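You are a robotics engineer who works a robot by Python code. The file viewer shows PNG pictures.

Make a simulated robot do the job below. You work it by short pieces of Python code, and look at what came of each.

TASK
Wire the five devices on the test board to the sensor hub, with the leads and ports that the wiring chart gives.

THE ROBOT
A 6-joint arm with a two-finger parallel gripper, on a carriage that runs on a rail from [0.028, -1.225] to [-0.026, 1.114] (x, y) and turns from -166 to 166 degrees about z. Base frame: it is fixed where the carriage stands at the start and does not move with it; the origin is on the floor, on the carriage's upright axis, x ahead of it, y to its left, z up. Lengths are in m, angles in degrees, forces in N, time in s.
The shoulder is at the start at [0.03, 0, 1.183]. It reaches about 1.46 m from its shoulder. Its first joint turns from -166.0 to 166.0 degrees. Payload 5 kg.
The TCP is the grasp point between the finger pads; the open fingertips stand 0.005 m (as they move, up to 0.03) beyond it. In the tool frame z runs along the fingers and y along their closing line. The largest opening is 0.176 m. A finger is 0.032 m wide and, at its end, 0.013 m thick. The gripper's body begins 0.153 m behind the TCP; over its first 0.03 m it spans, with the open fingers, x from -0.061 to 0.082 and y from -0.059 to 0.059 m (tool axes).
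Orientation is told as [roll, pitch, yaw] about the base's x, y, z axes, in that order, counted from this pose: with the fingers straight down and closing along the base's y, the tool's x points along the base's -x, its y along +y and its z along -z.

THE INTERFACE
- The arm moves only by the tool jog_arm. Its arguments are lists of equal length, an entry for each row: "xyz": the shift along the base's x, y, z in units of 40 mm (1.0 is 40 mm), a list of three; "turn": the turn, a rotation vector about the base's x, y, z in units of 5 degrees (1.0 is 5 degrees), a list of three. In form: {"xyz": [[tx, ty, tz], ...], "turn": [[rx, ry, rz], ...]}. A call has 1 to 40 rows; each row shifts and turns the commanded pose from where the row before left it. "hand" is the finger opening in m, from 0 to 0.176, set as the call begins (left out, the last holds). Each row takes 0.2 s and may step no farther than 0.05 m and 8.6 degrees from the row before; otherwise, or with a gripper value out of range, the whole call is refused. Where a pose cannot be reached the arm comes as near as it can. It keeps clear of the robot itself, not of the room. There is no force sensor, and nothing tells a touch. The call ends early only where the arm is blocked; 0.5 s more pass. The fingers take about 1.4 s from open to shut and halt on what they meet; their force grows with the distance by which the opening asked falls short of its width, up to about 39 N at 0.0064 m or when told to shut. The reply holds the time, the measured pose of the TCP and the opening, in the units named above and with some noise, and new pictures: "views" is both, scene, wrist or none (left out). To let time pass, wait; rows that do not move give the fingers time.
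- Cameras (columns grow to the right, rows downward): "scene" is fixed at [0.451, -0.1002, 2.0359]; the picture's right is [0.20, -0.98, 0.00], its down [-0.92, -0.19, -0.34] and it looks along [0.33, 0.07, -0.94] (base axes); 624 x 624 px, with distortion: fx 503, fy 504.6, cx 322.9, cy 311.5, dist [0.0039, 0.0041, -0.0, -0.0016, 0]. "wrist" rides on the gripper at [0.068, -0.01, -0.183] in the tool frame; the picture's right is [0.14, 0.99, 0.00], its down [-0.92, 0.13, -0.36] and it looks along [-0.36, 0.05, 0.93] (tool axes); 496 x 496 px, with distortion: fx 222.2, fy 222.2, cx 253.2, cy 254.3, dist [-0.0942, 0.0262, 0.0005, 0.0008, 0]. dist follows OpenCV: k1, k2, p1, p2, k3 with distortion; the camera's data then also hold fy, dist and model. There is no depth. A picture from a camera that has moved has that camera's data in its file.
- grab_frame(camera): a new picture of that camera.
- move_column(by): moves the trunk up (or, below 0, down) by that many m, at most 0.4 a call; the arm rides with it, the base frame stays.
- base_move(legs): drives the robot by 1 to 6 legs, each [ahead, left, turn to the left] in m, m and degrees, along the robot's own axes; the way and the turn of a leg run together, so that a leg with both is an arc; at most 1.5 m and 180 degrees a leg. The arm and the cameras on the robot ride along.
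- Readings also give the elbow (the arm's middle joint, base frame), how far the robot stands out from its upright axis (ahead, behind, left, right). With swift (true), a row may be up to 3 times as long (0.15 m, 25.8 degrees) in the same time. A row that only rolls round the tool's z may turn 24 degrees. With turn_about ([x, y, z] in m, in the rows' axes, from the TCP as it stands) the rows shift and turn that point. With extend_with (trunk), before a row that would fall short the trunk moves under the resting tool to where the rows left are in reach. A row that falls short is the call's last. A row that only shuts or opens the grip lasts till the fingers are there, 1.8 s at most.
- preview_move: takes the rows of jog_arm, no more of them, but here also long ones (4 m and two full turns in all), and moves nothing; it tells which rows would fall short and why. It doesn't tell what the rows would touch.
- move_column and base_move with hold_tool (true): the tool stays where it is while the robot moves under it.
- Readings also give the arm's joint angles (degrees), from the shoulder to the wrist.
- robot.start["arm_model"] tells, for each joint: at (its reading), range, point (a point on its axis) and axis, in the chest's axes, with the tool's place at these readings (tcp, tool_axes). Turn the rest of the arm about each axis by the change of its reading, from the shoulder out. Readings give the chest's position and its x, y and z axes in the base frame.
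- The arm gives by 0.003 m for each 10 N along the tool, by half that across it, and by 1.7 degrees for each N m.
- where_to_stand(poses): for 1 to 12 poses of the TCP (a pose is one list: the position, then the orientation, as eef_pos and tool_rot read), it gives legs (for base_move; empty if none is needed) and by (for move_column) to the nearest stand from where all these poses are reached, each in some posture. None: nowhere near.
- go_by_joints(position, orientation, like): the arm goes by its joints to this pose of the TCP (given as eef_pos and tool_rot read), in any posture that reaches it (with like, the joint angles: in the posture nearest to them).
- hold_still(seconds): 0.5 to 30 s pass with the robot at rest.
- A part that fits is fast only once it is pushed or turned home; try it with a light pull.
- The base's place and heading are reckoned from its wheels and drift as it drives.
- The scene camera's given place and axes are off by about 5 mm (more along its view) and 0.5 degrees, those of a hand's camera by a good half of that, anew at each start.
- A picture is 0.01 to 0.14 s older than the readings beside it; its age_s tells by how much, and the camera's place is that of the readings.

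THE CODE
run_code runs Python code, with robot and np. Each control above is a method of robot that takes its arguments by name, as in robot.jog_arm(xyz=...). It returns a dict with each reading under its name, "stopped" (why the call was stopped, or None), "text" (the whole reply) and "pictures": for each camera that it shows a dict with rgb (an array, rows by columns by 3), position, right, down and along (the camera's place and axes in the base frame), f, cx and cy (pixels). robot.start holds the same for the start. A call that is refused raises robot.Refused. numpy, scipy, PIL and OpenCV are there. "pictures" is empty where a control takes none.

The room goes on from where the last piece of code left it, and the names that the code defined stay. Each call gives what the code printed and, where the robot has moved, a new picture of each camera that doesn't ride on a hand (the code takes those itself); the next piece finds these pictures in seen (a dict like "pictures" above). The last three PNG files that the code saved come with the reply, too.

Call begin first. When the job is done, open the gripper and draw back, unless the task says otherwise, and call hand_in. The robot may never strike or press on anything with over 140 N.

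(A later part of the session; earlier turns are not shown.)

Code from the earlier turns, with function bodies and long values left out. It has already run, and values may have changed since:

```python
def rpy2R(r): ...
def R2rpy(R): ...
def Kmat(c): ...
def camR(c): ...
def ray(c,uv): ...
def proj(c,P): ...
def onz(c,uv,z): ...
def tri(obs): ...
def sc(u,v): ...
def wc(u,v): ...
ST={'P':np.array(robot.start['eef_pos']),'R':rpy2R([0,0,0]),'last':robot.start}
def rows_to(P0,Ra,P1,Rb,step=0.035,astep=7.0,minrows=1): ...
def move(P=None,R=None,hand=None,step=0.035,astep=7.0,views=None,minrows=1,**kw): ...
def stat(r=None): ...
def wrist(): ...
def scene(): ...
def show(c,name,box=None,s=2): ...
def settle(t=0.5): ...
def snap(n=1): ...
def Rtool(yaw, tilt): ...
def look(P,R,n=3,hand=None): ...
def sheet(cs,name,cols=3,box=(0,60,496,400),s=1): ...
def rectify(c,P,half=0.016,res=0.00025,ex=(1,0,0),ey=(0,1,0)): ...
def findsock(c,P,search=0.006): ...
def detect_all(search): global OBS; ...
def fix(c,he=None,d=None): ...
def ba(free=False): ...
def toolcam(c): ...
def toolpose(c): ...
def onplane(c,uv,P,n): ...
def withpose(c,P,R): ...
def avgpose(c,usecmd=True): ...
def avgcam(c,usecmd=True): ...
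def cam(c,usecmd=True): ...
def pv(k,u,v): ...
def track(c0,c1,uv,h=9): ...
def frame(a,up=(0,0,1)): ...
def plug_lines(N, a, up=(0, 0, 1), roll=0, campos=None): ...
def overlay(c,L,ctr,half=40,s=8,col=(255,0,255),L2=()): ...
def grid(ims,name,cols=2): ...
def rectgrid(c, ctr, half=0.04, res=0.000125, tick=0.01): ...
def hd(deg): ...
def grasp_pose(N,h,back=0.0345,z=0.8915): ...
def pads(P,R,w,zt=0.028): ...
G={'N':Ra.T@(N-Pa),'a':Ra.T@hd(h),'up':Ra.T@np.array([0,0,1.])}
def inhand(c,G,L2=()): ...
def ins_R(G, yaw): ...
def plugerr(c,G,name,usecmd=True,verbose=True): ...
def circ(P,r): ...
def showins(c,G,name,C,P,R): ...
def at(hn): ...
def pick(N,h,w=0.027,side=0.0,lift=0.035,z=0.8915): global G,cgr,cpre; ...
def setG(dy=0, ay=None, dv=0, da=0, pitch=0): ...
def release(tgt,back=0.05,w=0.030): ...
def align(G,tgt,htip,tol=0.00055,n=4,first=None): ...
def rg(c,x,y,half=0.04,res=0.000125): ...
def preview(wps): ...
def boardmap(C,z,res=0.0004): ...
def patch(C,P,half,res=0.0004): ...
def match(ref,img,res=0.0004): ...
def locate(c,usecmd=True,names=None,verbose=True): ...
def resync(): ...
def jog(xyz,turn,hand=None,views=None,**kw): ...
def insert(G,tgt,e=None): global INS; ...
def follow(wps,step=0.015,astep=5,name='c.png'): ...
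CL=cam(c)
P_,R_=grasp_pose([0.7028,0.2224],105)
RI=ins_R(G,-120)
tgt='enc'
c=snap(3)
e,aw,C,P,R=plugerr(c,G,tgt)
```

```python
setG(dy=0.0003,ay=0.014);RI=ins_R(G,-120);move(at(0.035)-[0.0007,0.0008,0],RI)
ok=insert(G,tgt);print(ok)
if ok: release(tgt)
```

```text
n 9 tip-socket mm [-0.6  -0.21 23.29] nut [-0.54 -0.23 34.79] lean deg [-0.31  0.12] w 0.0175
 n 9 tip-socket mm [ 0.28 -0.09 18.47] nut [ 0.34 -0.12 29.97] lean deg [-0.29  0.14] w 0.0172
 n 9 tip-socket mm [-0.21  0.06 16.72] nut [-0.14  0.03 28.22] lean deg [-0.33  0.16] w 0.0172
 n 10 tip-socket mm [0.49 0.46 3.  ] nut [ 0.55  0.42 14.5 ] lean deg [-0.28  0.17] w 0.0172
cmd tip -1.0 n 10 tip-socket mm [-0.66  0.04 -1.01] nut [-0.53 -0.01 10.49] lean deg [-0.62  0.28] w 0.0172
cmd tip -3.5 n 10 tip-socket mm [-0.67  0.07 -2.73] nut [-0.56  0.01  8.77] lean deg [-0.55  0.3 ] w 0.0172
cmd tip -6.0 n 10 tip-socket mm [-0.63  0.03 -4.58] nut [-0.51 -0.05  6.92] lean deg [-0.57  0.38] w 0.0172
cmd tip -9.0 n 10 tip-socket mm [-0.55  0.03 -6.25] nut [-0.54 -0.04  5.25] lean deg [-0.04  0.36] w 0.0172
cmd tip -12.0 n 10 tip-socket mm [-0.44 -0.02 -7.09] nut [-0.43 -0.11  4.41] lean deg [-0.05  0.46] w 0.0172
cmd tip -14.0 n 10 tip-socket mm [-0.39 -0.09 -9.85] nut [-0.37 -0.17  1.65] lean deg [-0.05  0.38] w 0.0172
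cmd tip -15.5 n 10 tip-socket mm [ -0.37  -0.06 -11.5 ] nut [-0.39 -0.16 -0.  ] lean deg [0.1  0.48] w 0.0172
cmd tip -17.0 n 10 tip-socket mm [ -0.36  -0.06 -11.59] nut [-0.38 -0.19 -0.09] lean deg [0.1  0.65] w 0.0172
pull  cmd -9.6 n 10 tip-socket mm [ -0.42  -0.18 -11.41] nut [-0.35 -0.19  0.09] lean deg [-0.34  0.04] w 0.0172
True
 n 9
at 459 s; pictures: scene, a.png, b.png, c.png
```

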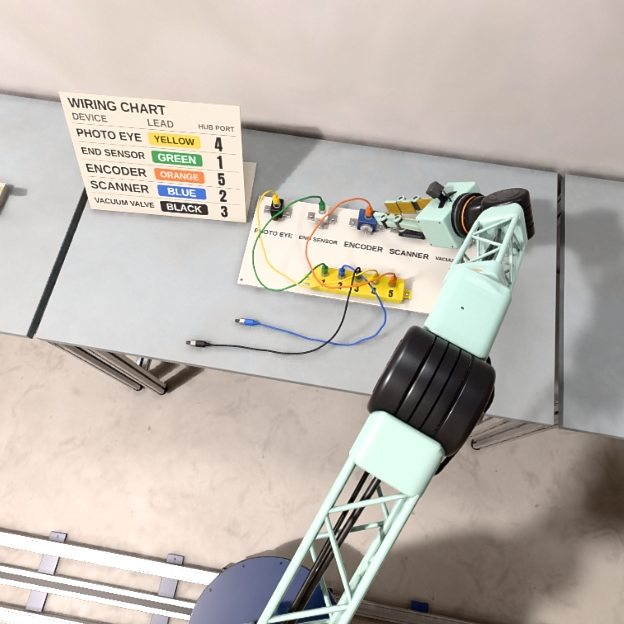

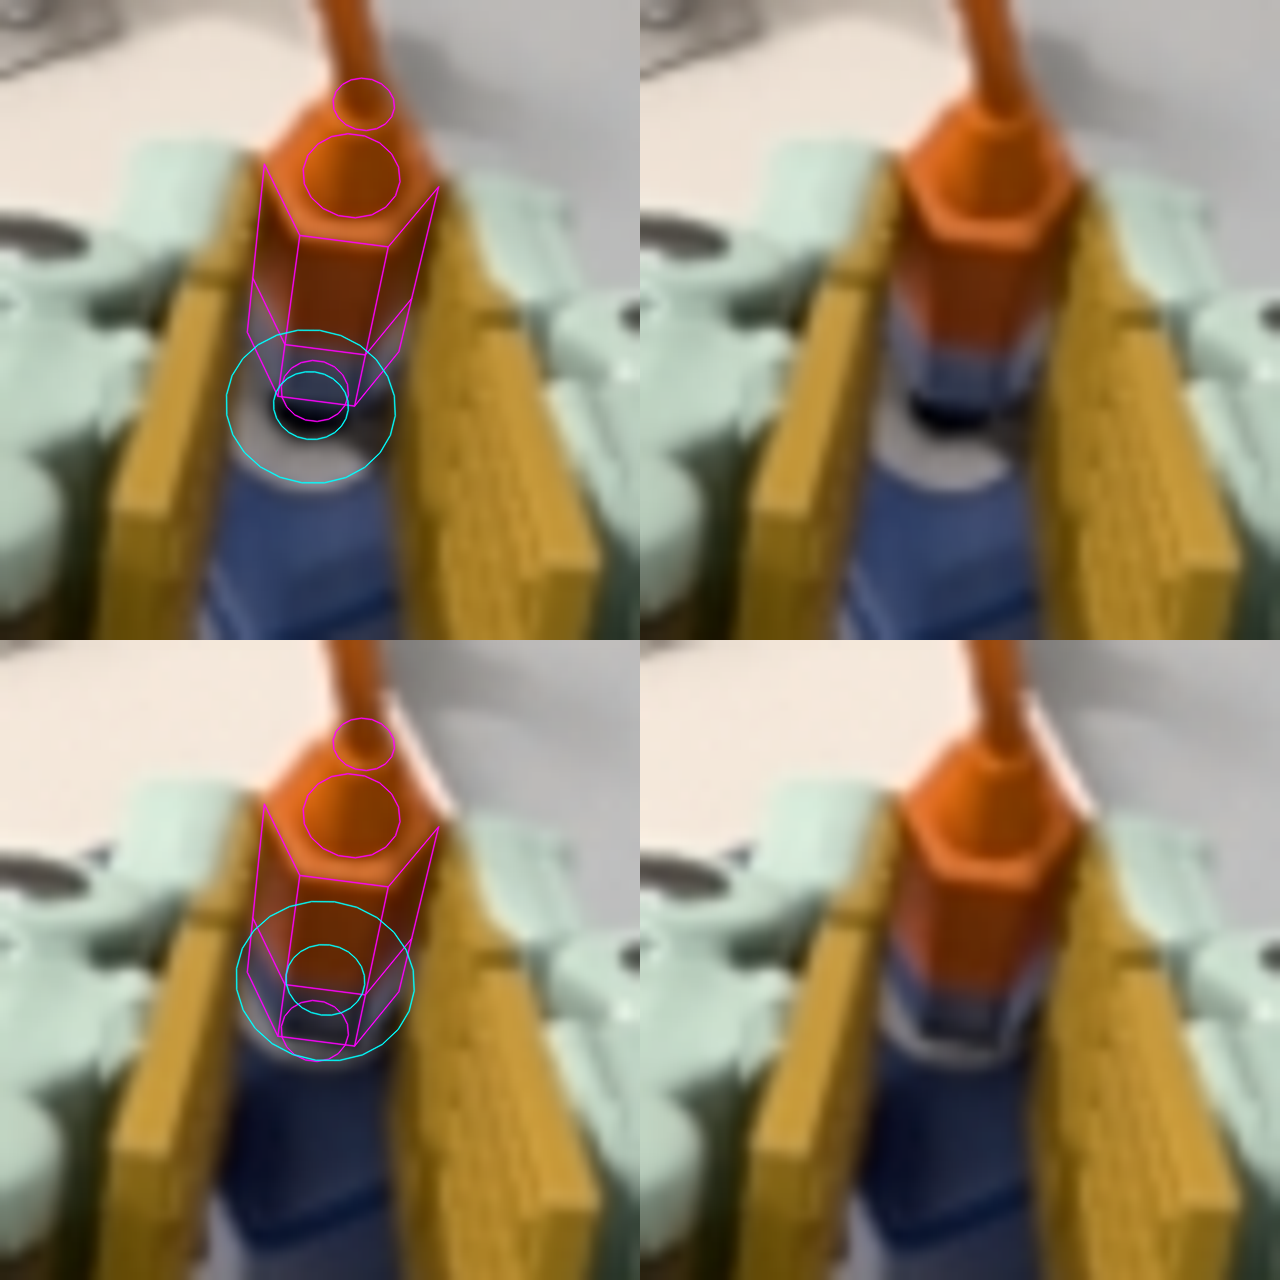

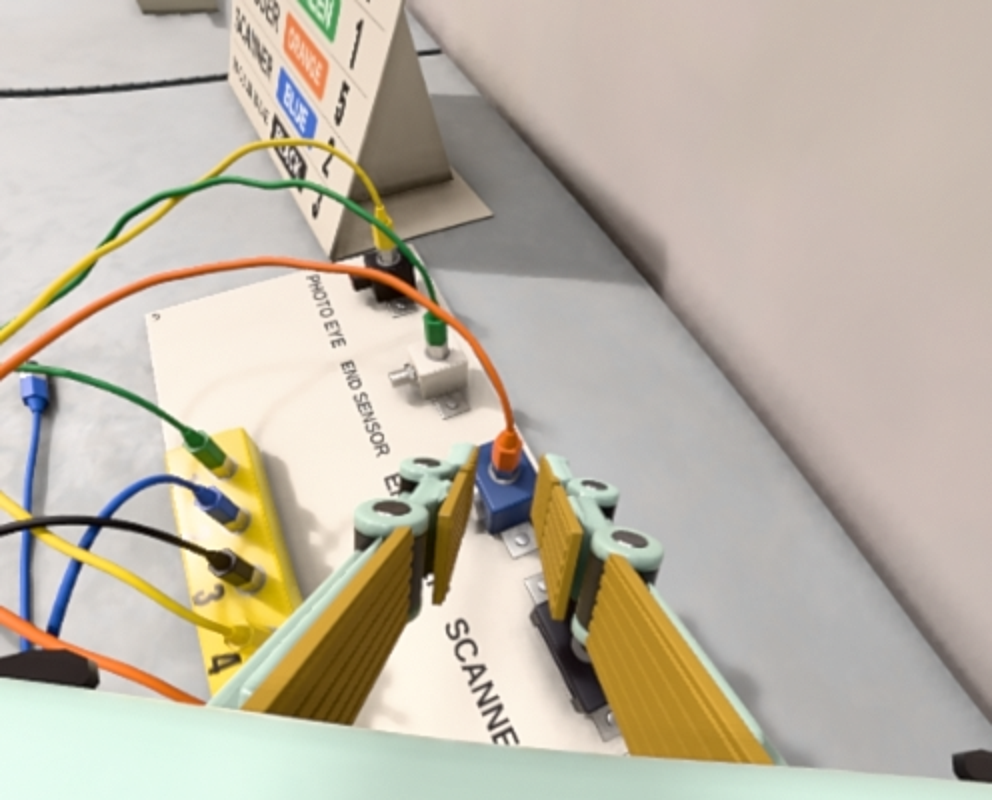

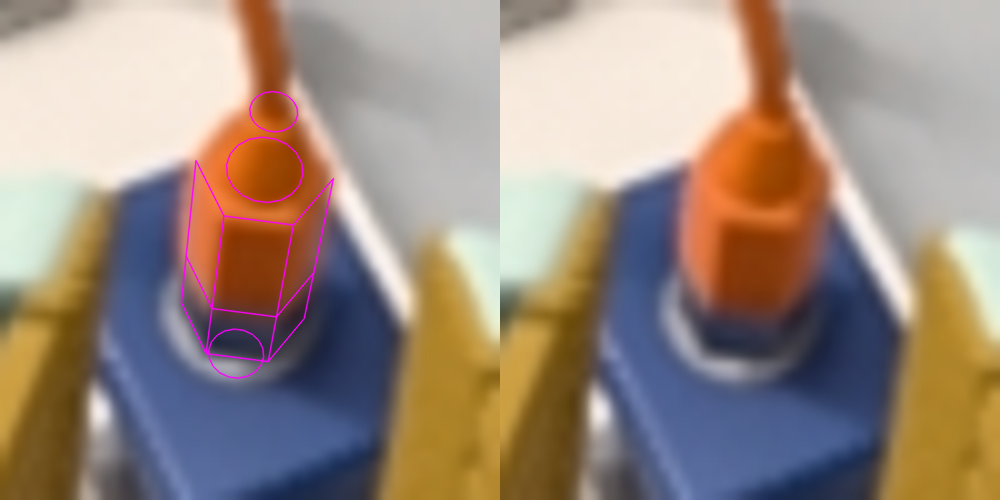

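```python
follow([(ST['P']+[-0.01,-0.03,0.13],ST['R']),([0.97,-0.08,1.14],Rtool(-70,-10)),([0.86,0.05,1.14],Rtool(0,-5)),([0.79,0.2,1.11],Rtool(90,-10))])
c=look([0.78,0.21,0.99],Rtool(92,-20),hand=0.11);CL=cam(c)
show(c,'b.png',(0,0,496,400),2)
grid([rg(CL,0.81,0.16),rg(CL,0.73,0.27)],'a.png')
```

```text
20 every row is in reach
t 475.1 pos [0.7827, 0.2111, 0.9904] rot [0.0, 20.2, 91.7] w 0.1097 err mm [2.7 1.1 0.4] deg [-0.2  -0.01 -0.3 ] q [-23.5, 42.9, 0.0, 96.2, -24.3, 51.2, -51.1] chest [-0.0001, 0.0002, 1.184]
at 475 s; pictures: scene, c.png, b.png, a.png
```

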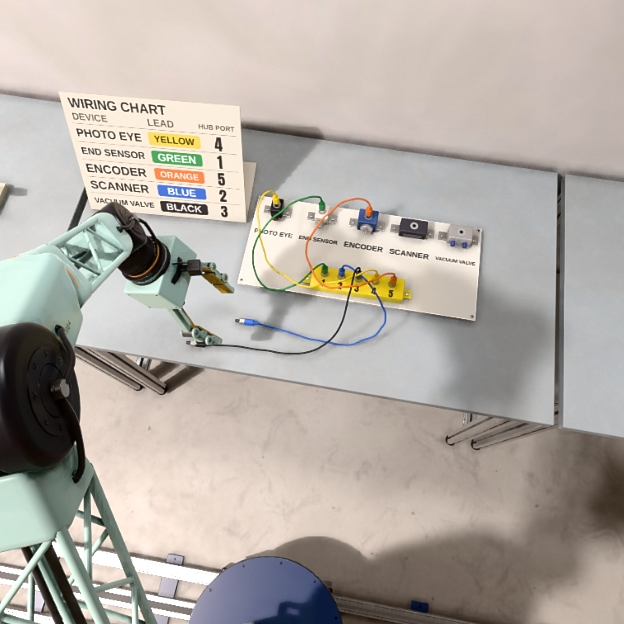

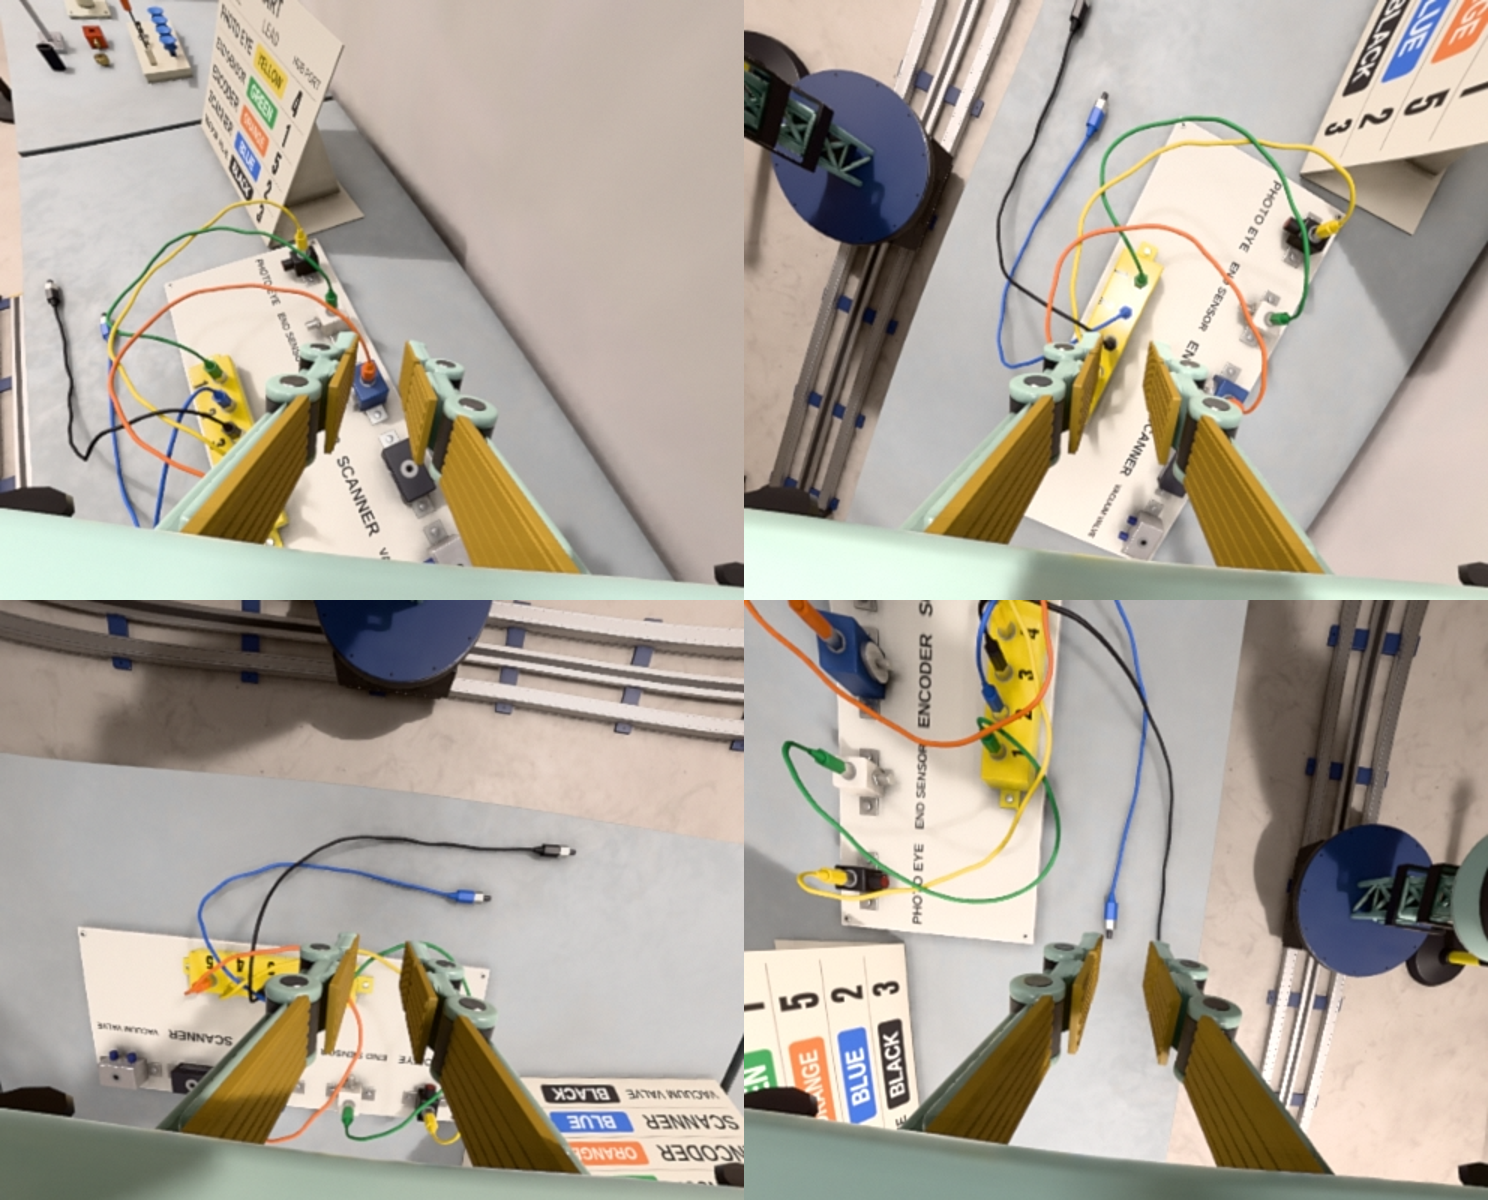

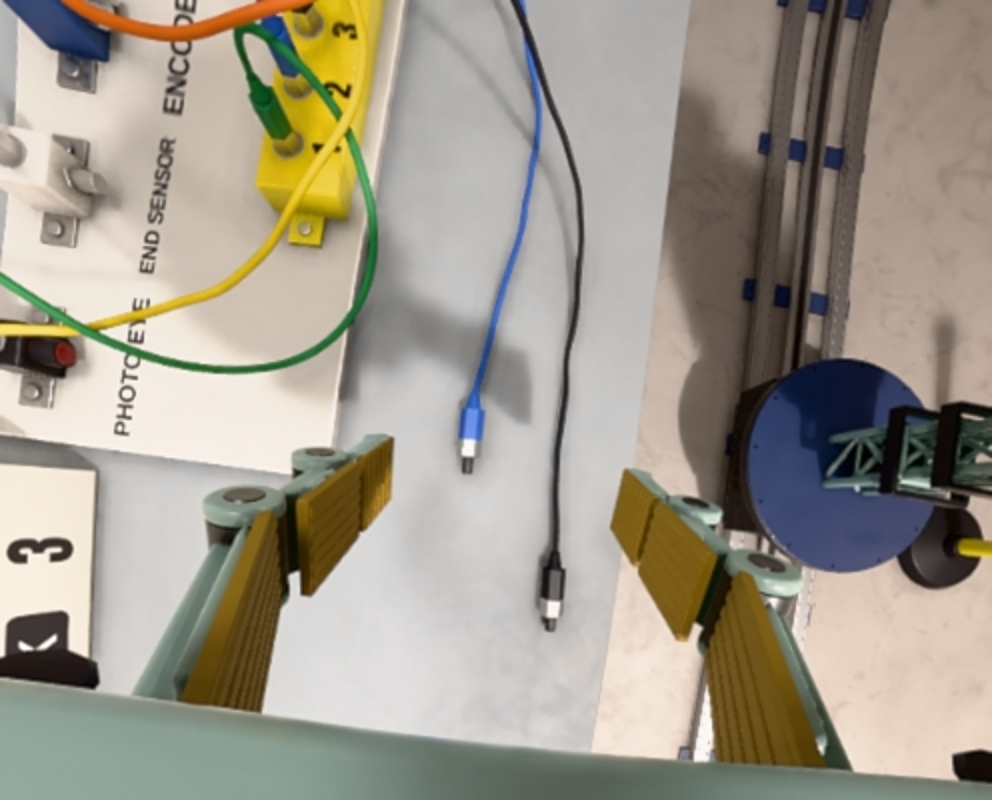

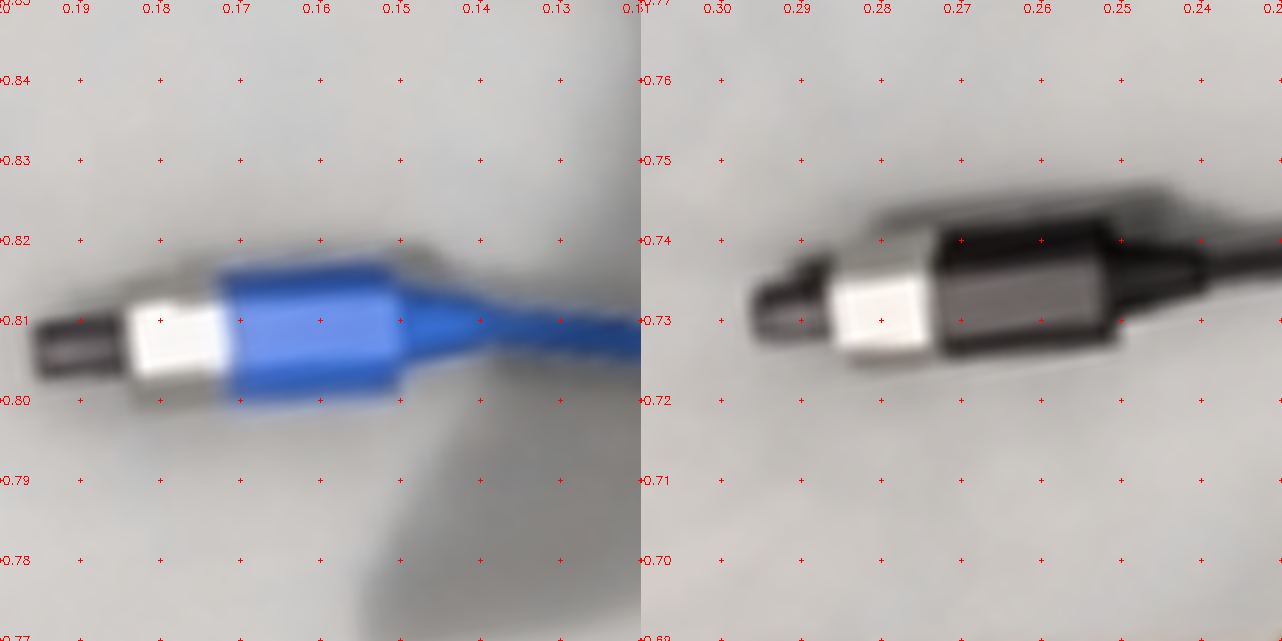

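```python
move([0.79,0.19,0.99],Rtool(93,20),hand=0.03)
c=pick([0.8076,0.1838],93)
follow([([0.82,0.27,0.935],Rtool(95,40)),([0.83,0.37,0.96],Rtool(100,10))],step=0.012)
```

```text
t 481.7 pos [0.8112, 0.1505, 0.8927] rot [0.4, -44.6, 92.6] w 0.0273 err mm [3.7 1.8 1.2] deg [-0.41  0.26 -0.12] q [6.0, 53.8, 0.0, 100.2, 59.3, 53.8, -147.2] chest [-0.0001, 0.0002, 1.184]
t 483.9 pos [0.8112, 0.1506, 0.8926] rot [0.2, -44.6, 92.6] w 0.017 err mm [3.7 1.9 1.1] deg [-0.41  0.12 -0.26] q [6.0, 53.8, 0.0, 100.2, 59.3, 53.8, -147.2] chest [-0.0001, 0.0002, 1.184]
{'N': array([-0.0065,  0.0004,  0.0419]), 'a': array([-0.7101,  0.0028,  0.7041]), 'up': array([-0.7041,  0.0018, -0.7101])}
w 0.017
6 every row is in reach
at 491 s; pictures: scene, a.png, c.png
```

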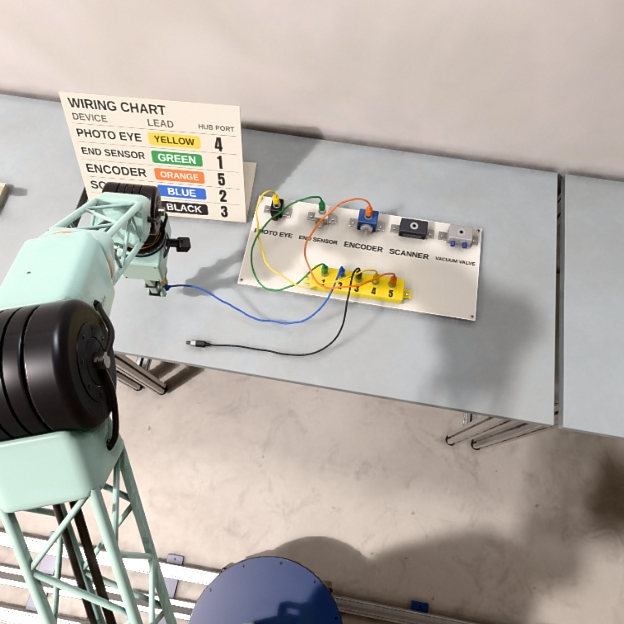

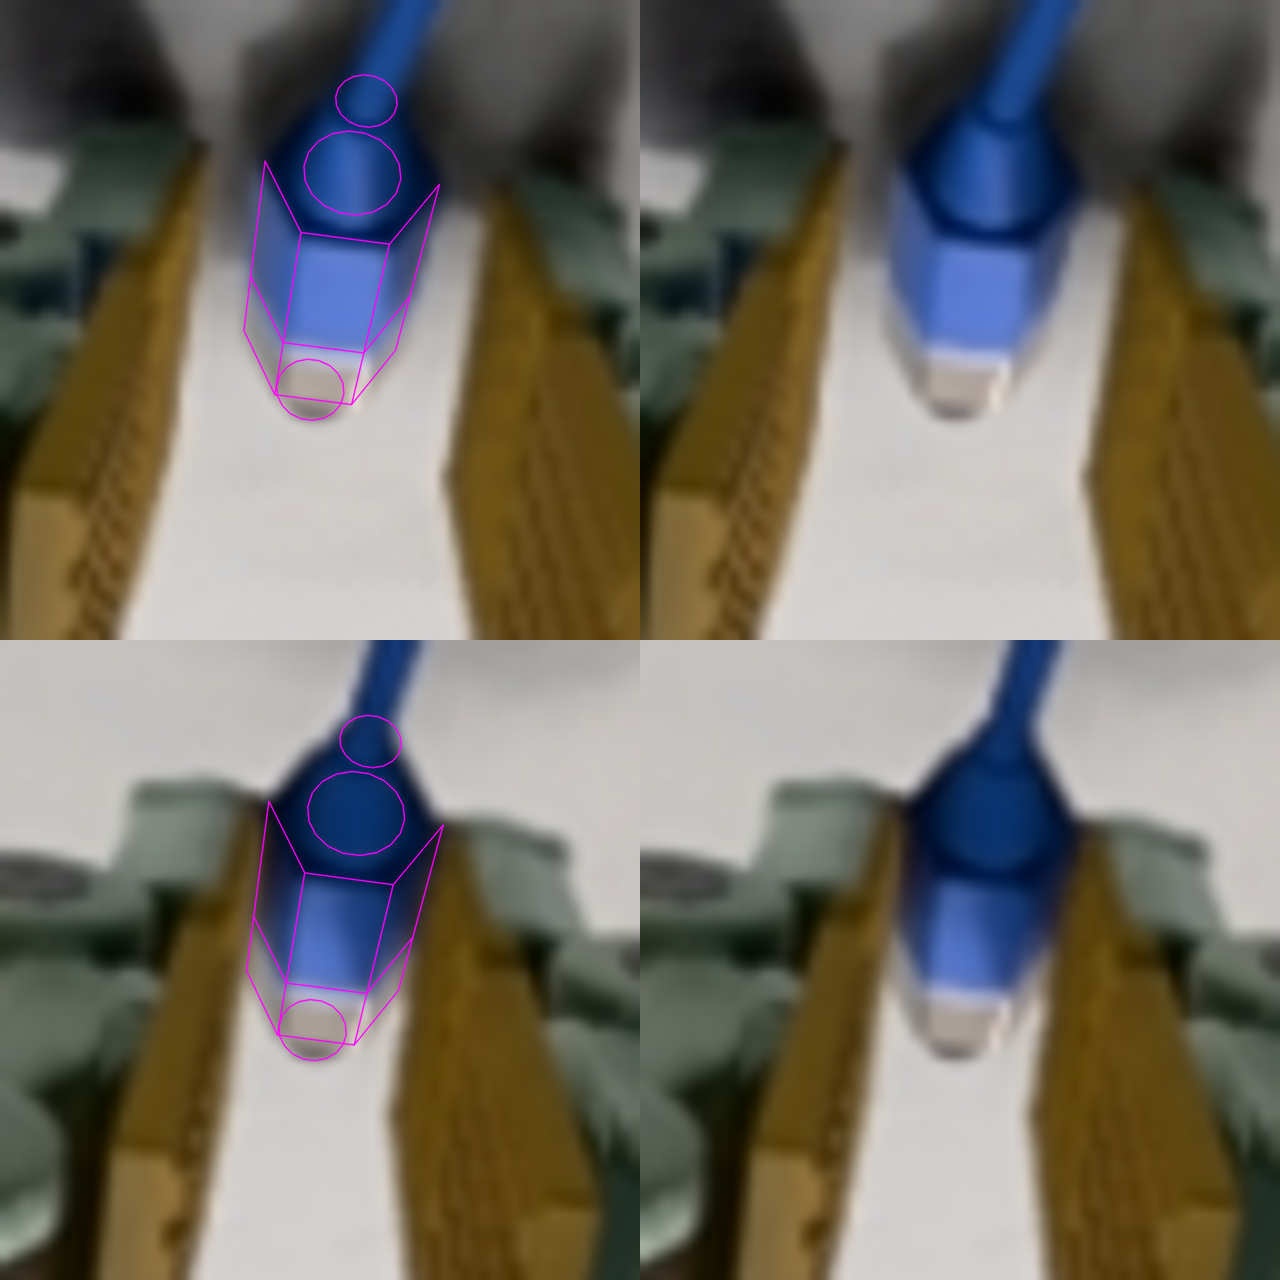

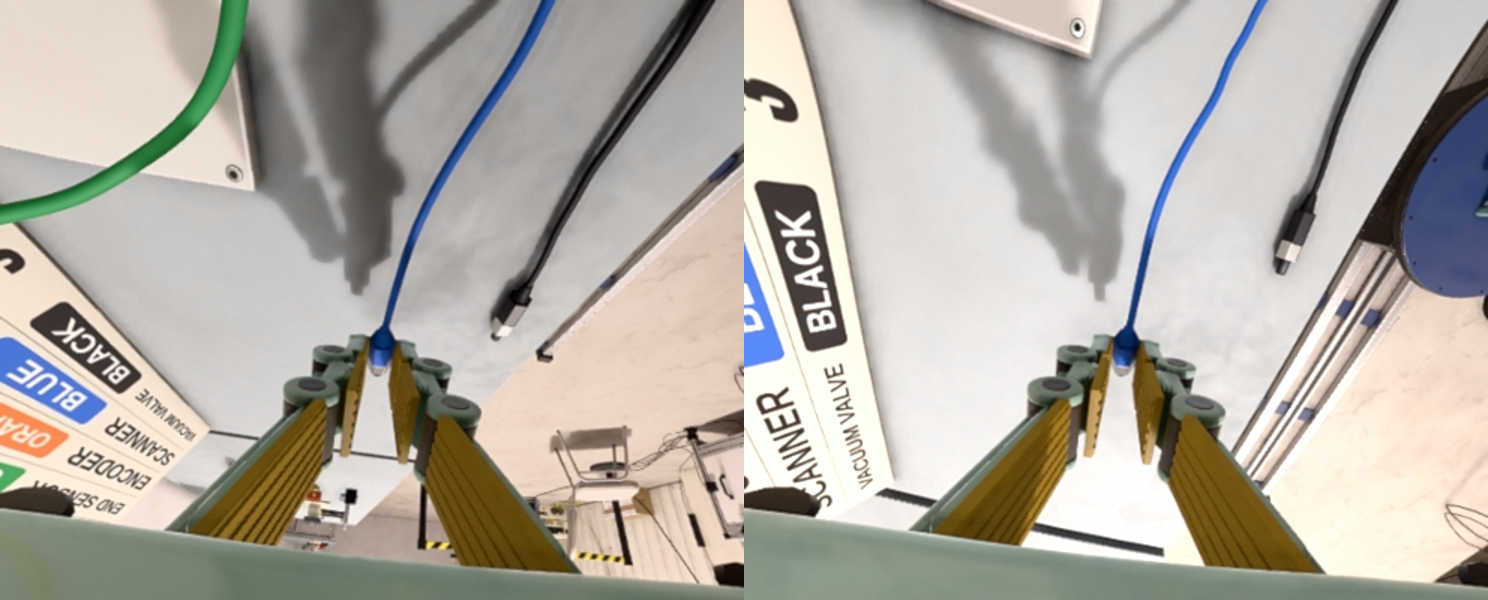

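```python
setG(dy=-0.0002,dv=0.0002)
RI=ins_R(G,-128);tgt='scan'
follow([([0.86,0.28,1.12],Rtool(80,5)),([0.95,0.16,1.18],Rtool(35,0)),([1.01,0.02,1.17],Rtool(-30,0)),([1.04,-0.11,1.12],Rtool(-105,-15)),(at(0.10)+[-0.02,0.0,0],RI)])
settle();stat();c=snap(2);show(c,'a.png',(0,0,496,400),2)
```

```text
22 every row is in reach
t 506.8 pos [1.1026, -0.2139, 1.0373] rot [-0.2, 45.3, -128.4] w 0.017 err mm [4.1 4.2 1.7] deg [ 0.13  0.07 -0.26] q [23.5, 59.5, 0.0, 61.5, 53.4, 58.9, 75.8] chest [-0.0001, 0.0002, 1.184]
at 507 s; pictures: scene, c.png, a.png
```

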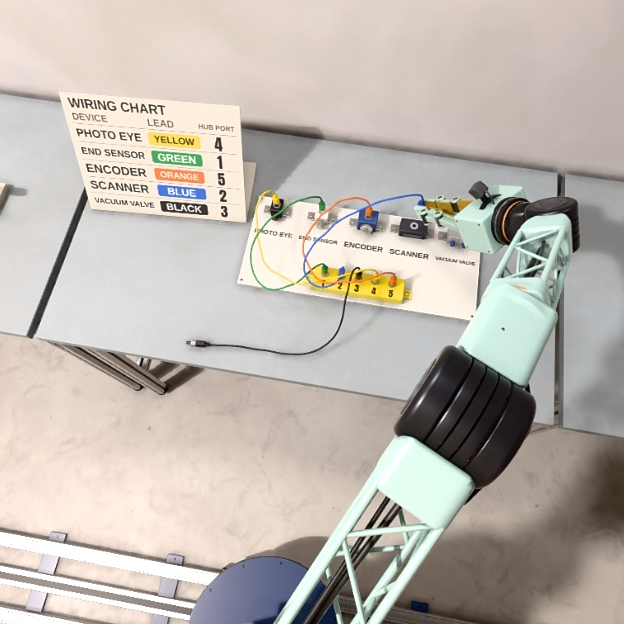

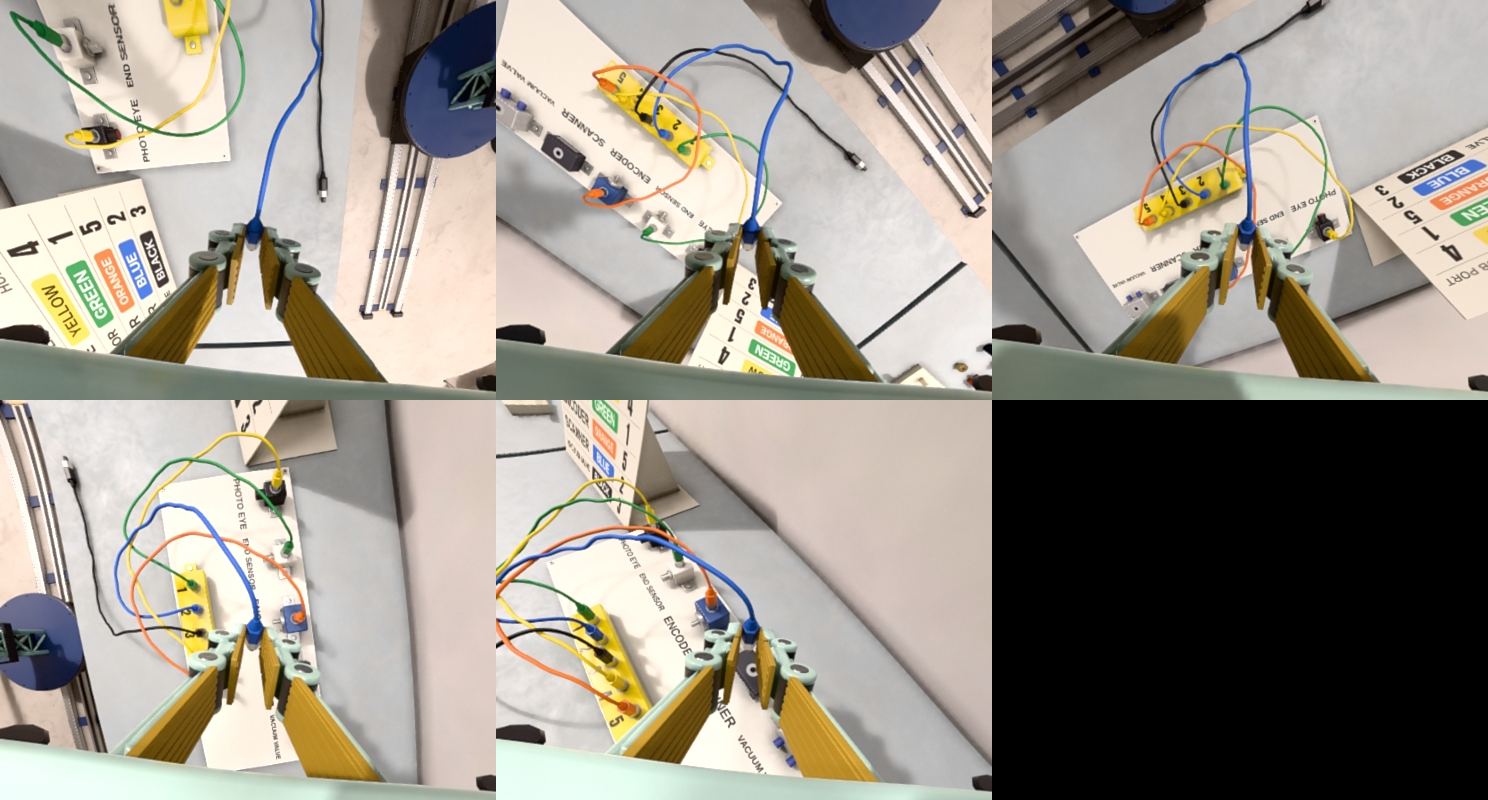

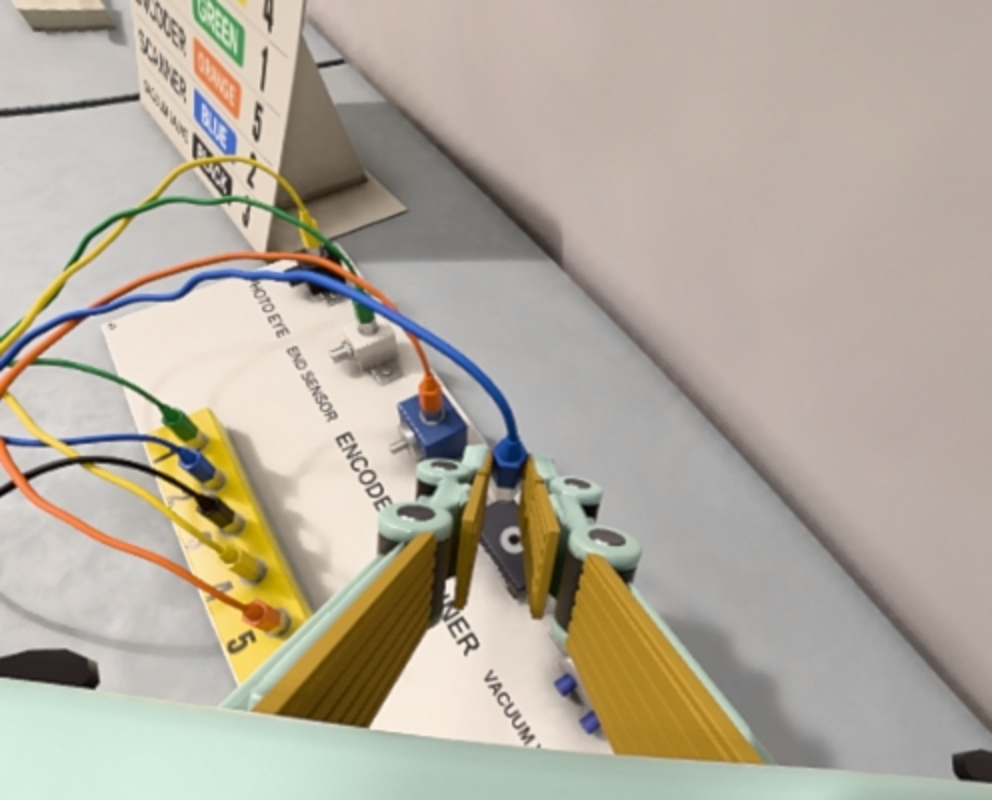

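```python
resync()
move(at(0.035),RI,step=0.012)
settle();stat();c=snap(3)
e,aw,C,P,R=plugerr(c,G,tgt)
grid(showins(c,G,tgt,C,P,R),'b.png')
```

```text
t 509.6 pos [1.1182, -0.2197, 0.9711] rot [-0.1, 45.1, -128.1] w 0.017 err mm [-0.3 -1.6  0.5] deg [-0.07  0.14 -0.03] q [23.3, 64.7, 0.0, 57.9, 54.2, 57.9, 74.2] chest [-0.0002, 0.0003, 1.184]
 loc [('scan', [-0.01, -0.02]), (7, [-0.0, -0.07]), (8, [0.05, -0.02]), (9, [-0.04, -0.0]), (10, [-0.0, 0.0]), (11, [0.04, 0.01]), (12, [0.06, 0.06]), (13, [0.02, 0.08]), (19, [-0.0, 0.06]), (20, [-0.09, -0.01])] d [-0.31 -0.37 -0.33] [-0.02  0.   -0.12]
 tip-socket mm [-0.89 -1.04 23.47] nut [-0.88 -1.03 34.97] lean deg [-0.07 -0.04] w 0.017
at 510 s; pictures: scene, b.png
```

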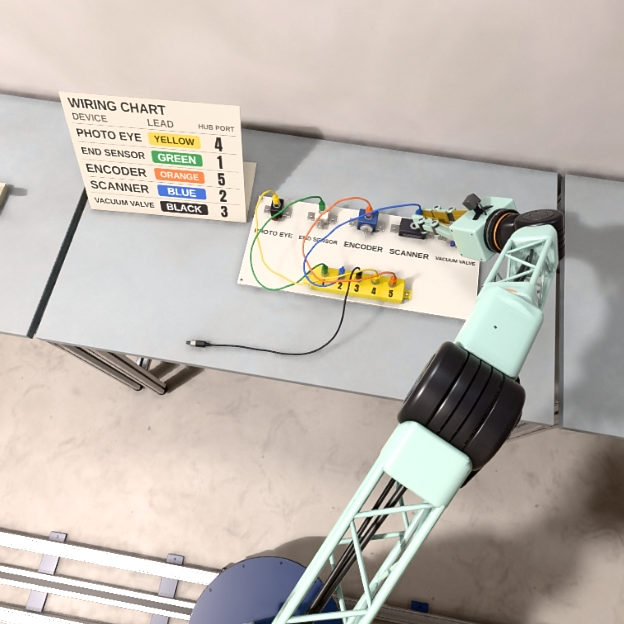

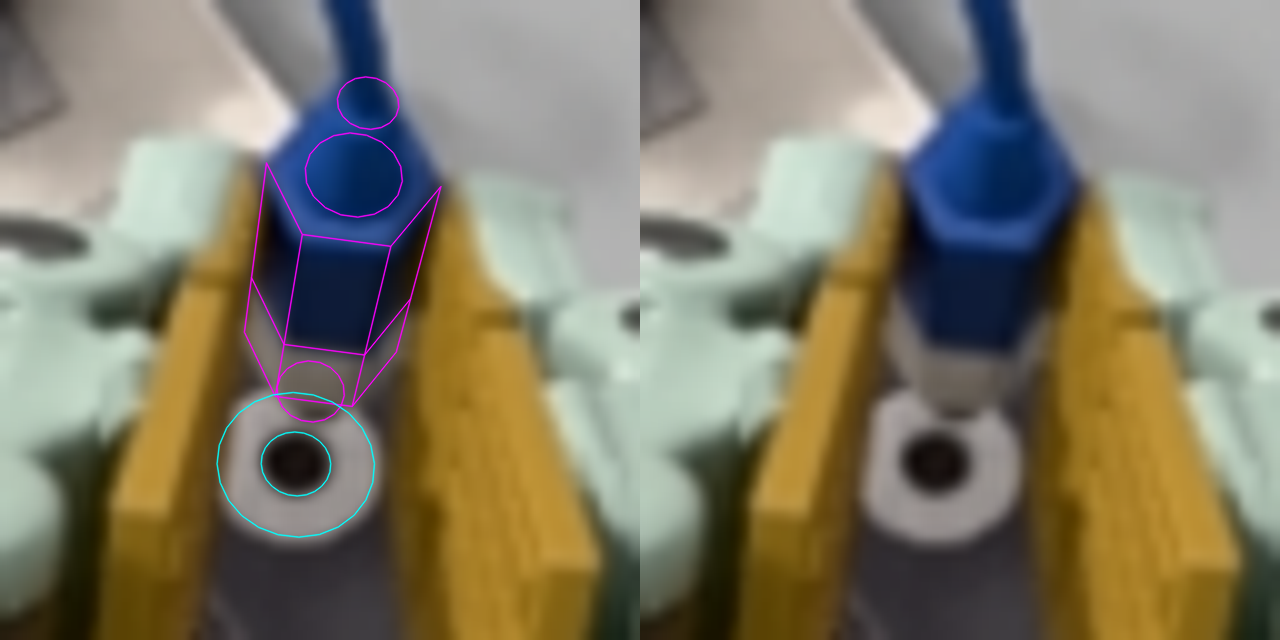

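```python
ok=insert(G,tgt,e);print(ok)
if ok: release(tgt)
```

```text
n 11 tip-socket mm [-0.82  0.09 15.88] nut [-0.81  0.08 27.38] lean deg [-0.04  0.05] w 0.017
 n 11 tip-socket mm [ 0.15  0.31 15.72] nut [ 0.14  0.3  27.22] lean deg [0.   0.08] w 0.017
 n 11 tip-socket mm [ 0.17 -0.05  3.47] nut [ 0.18 -0.05 14.97] lean deg [-0.04  0.02] w 0.017
cmd tip -1.0 n 10 tip-socket mm [-0.22  0.53 -1.31] nut [-0.2   0.49 10.19] lean deg [-0.09  0.23] w 0.017
cmd tip -3.5 n 10 tip-socket mm [-0.19  0.59 -2.32] nut [-0.19  0.54  9.18] lean deg [-0.01  0.23] w 0.017
cmd tip -6.0 n 10 tip-socket mm [-0.21  0.57 -4.73] nut [-0.2   0.51  6.77] lean deg [-0.04  0.29] w 0.017
cmd tip -9.0 n 10 tip-socket mm [-0.19  0.47 -6.07] nut [-0.2   0.36  5.43] lean deg [0.06 0.53] w 0.017
cmd tip -12.0 n 10 tip-socket mm [-0.14  0.53 -7.47] nut [-0.19  0.41  4.03] lean deg [0.25 0.58] w 0.017
cmd tip -14.0 n 10 tip-socket mm [-0.18  0.48 -9.7 ] nut [-0.23  0.38  1.8 ] lean deg [0.26 0.5 ] w 0.017
cmd tip -15.5 n 10 tip-socket mm [ -0.12   0.49 -10.98] nut [-0.18  0.39  0.52] lean deg [0.3 0.5] w 0.017
cmd tip -17.0 n 10 tip-socket mm [ -0.12   0.38 -11.33] nut [-0.2   0.25  0.17] lean deg [0.4  0.62] w 0.017
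pull  cmd -9.3 n 10 tip-socket mm [ -0.21   0.27 -11.29] nut [-0.18  0.27  0.21] lean deg [-0.18 -0.01] w 0.017
True
 n 11
at 527 s; pictures: scene, a.png, b.png, c.png
```

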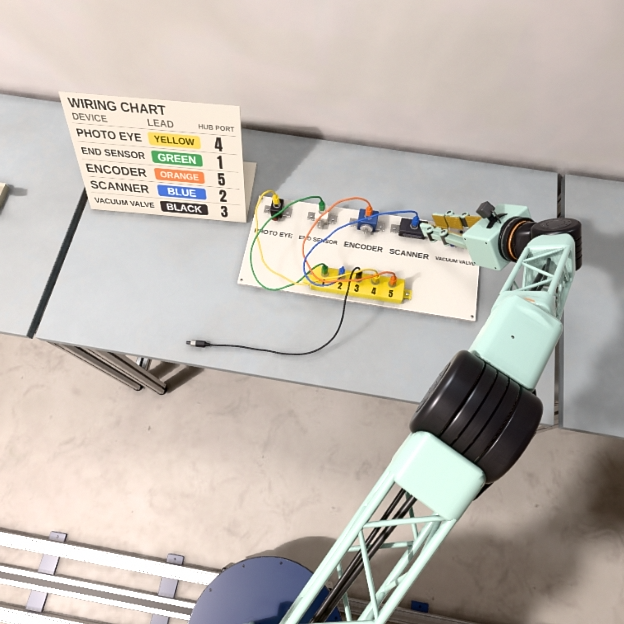

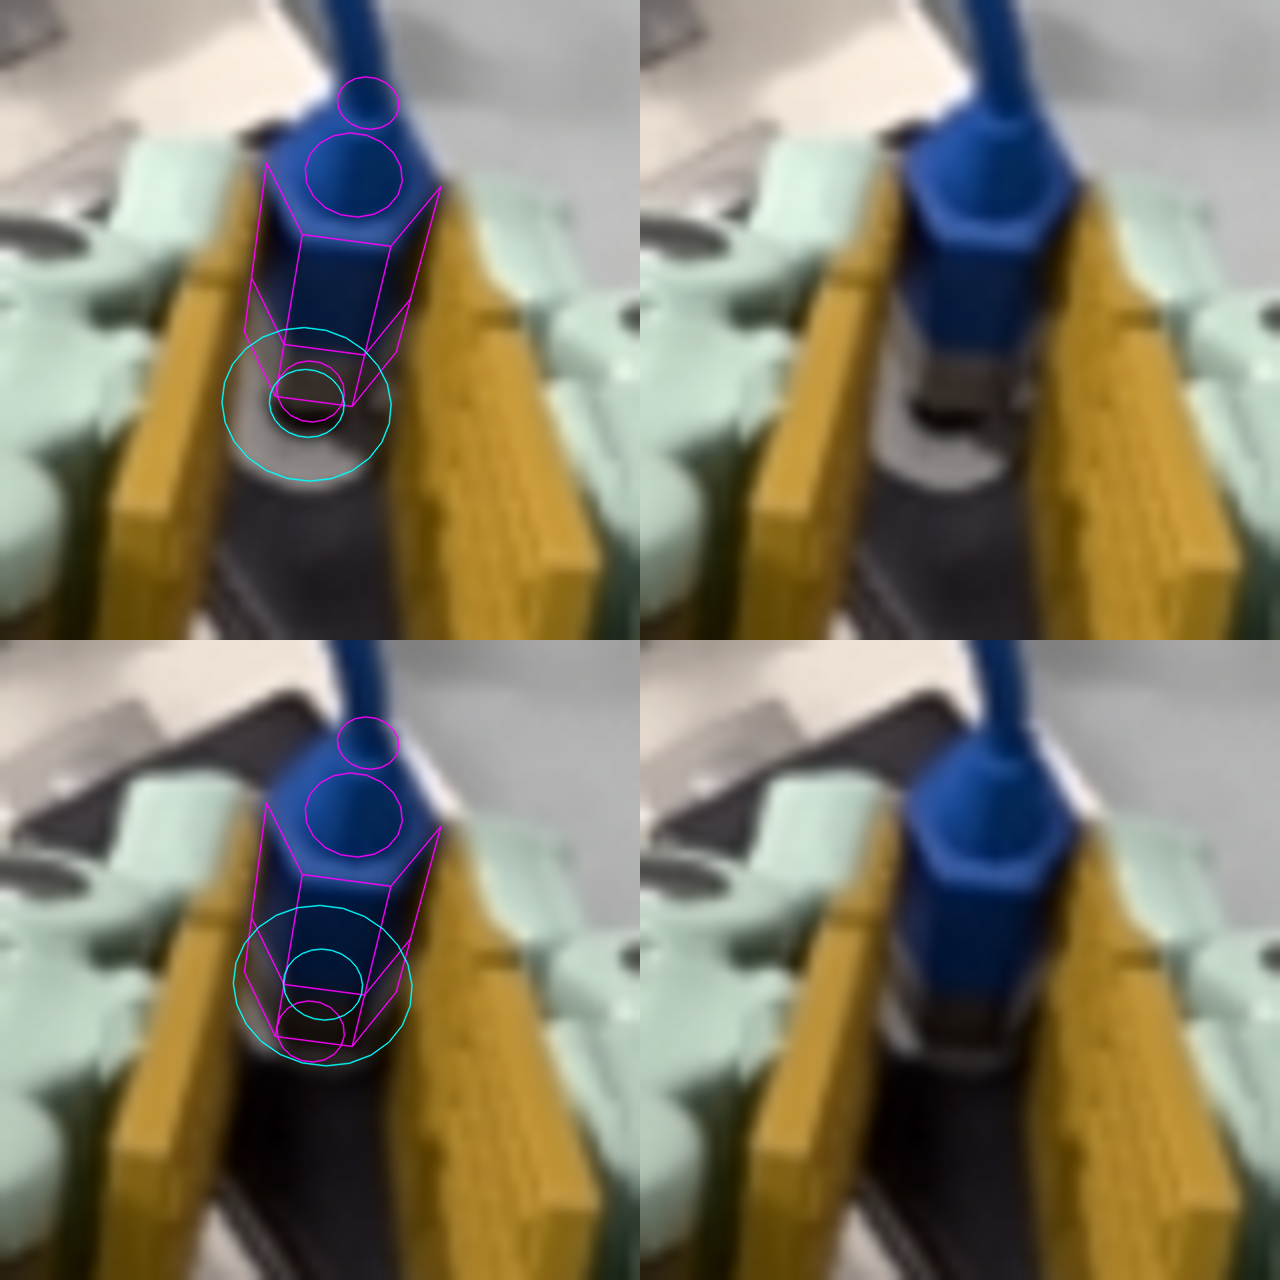

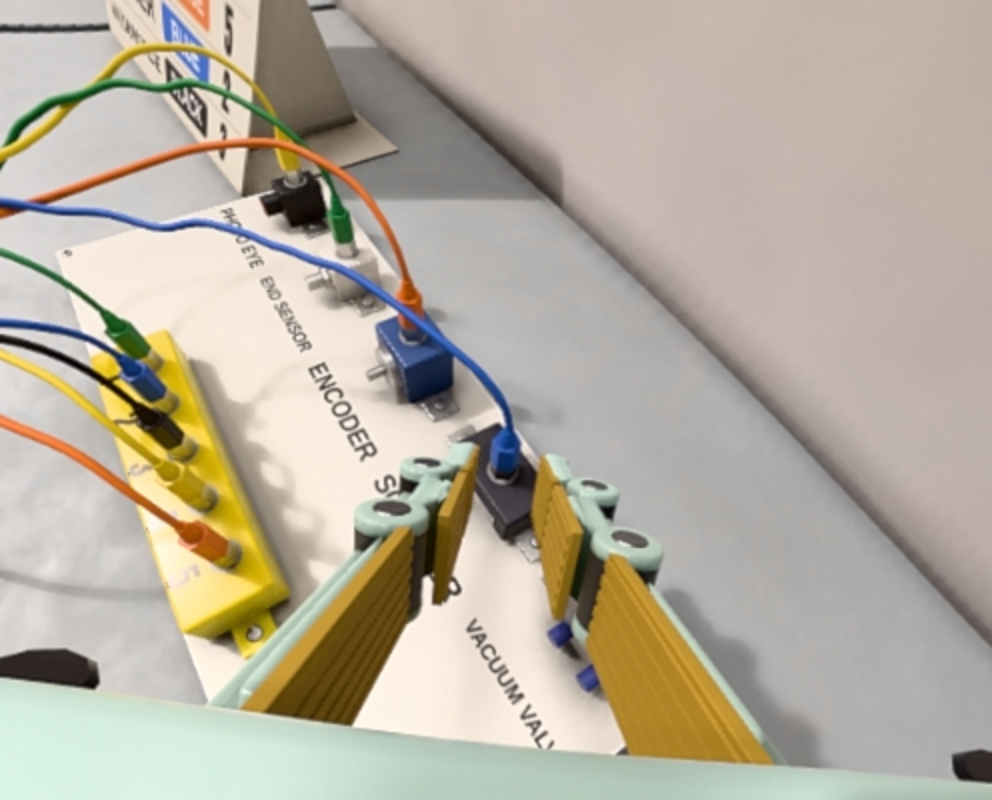

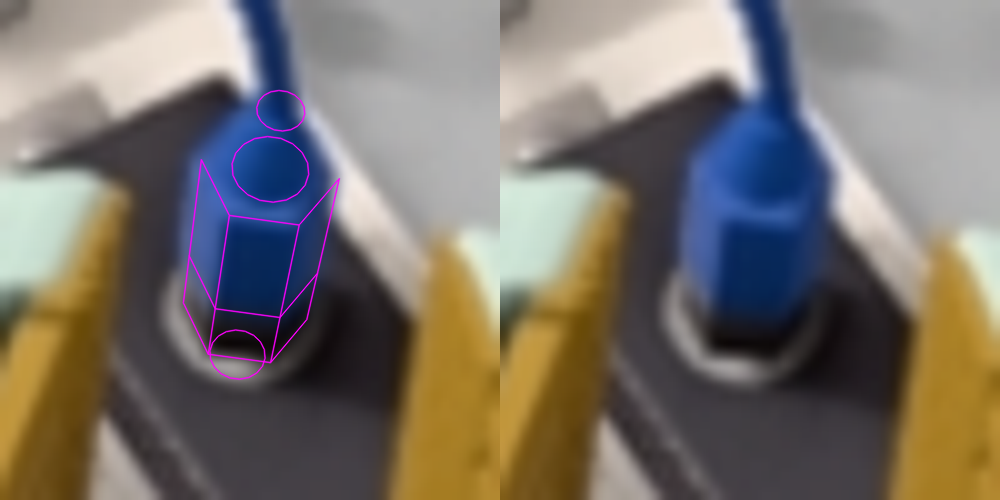

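```python
follow([(ST['P']+[-0.02,-0.03,0.14],ST['R']),([0.96,-0.15,1.15],Rtool(-70,-10)),([0.84,0.03,1.15],Rtool(0,-5)),([0.75,0.24,1.11],Rtool(90,-10))])
c=look([0.735,0.27,0.97],Rtool(93,-20),hand=0.09);CL=cam(c,False)
show(c,'b.png',(0,0,496,400),2)
grid([rg(CL,0.73,0.27),rg(cam(c),0.73,0.27)],'a.png')
```

```text
20 every row is in reach
t 542.6 pos [0.736, 0.2696, 0.97] rot [-0.3, 20.4, 92.7] w 0.0895 err mm [ 1.  -0.4 -0. ] deg [-0.39 -0.3  -0.2 ] q [-28.9, 43.1, 0.0, 99.4, -24.6, 49.2, -45.7] chest [-0.0003, 0.0005, 1.1845]
at 543 s; pictures: scene, c.png, b.png, a.png
```

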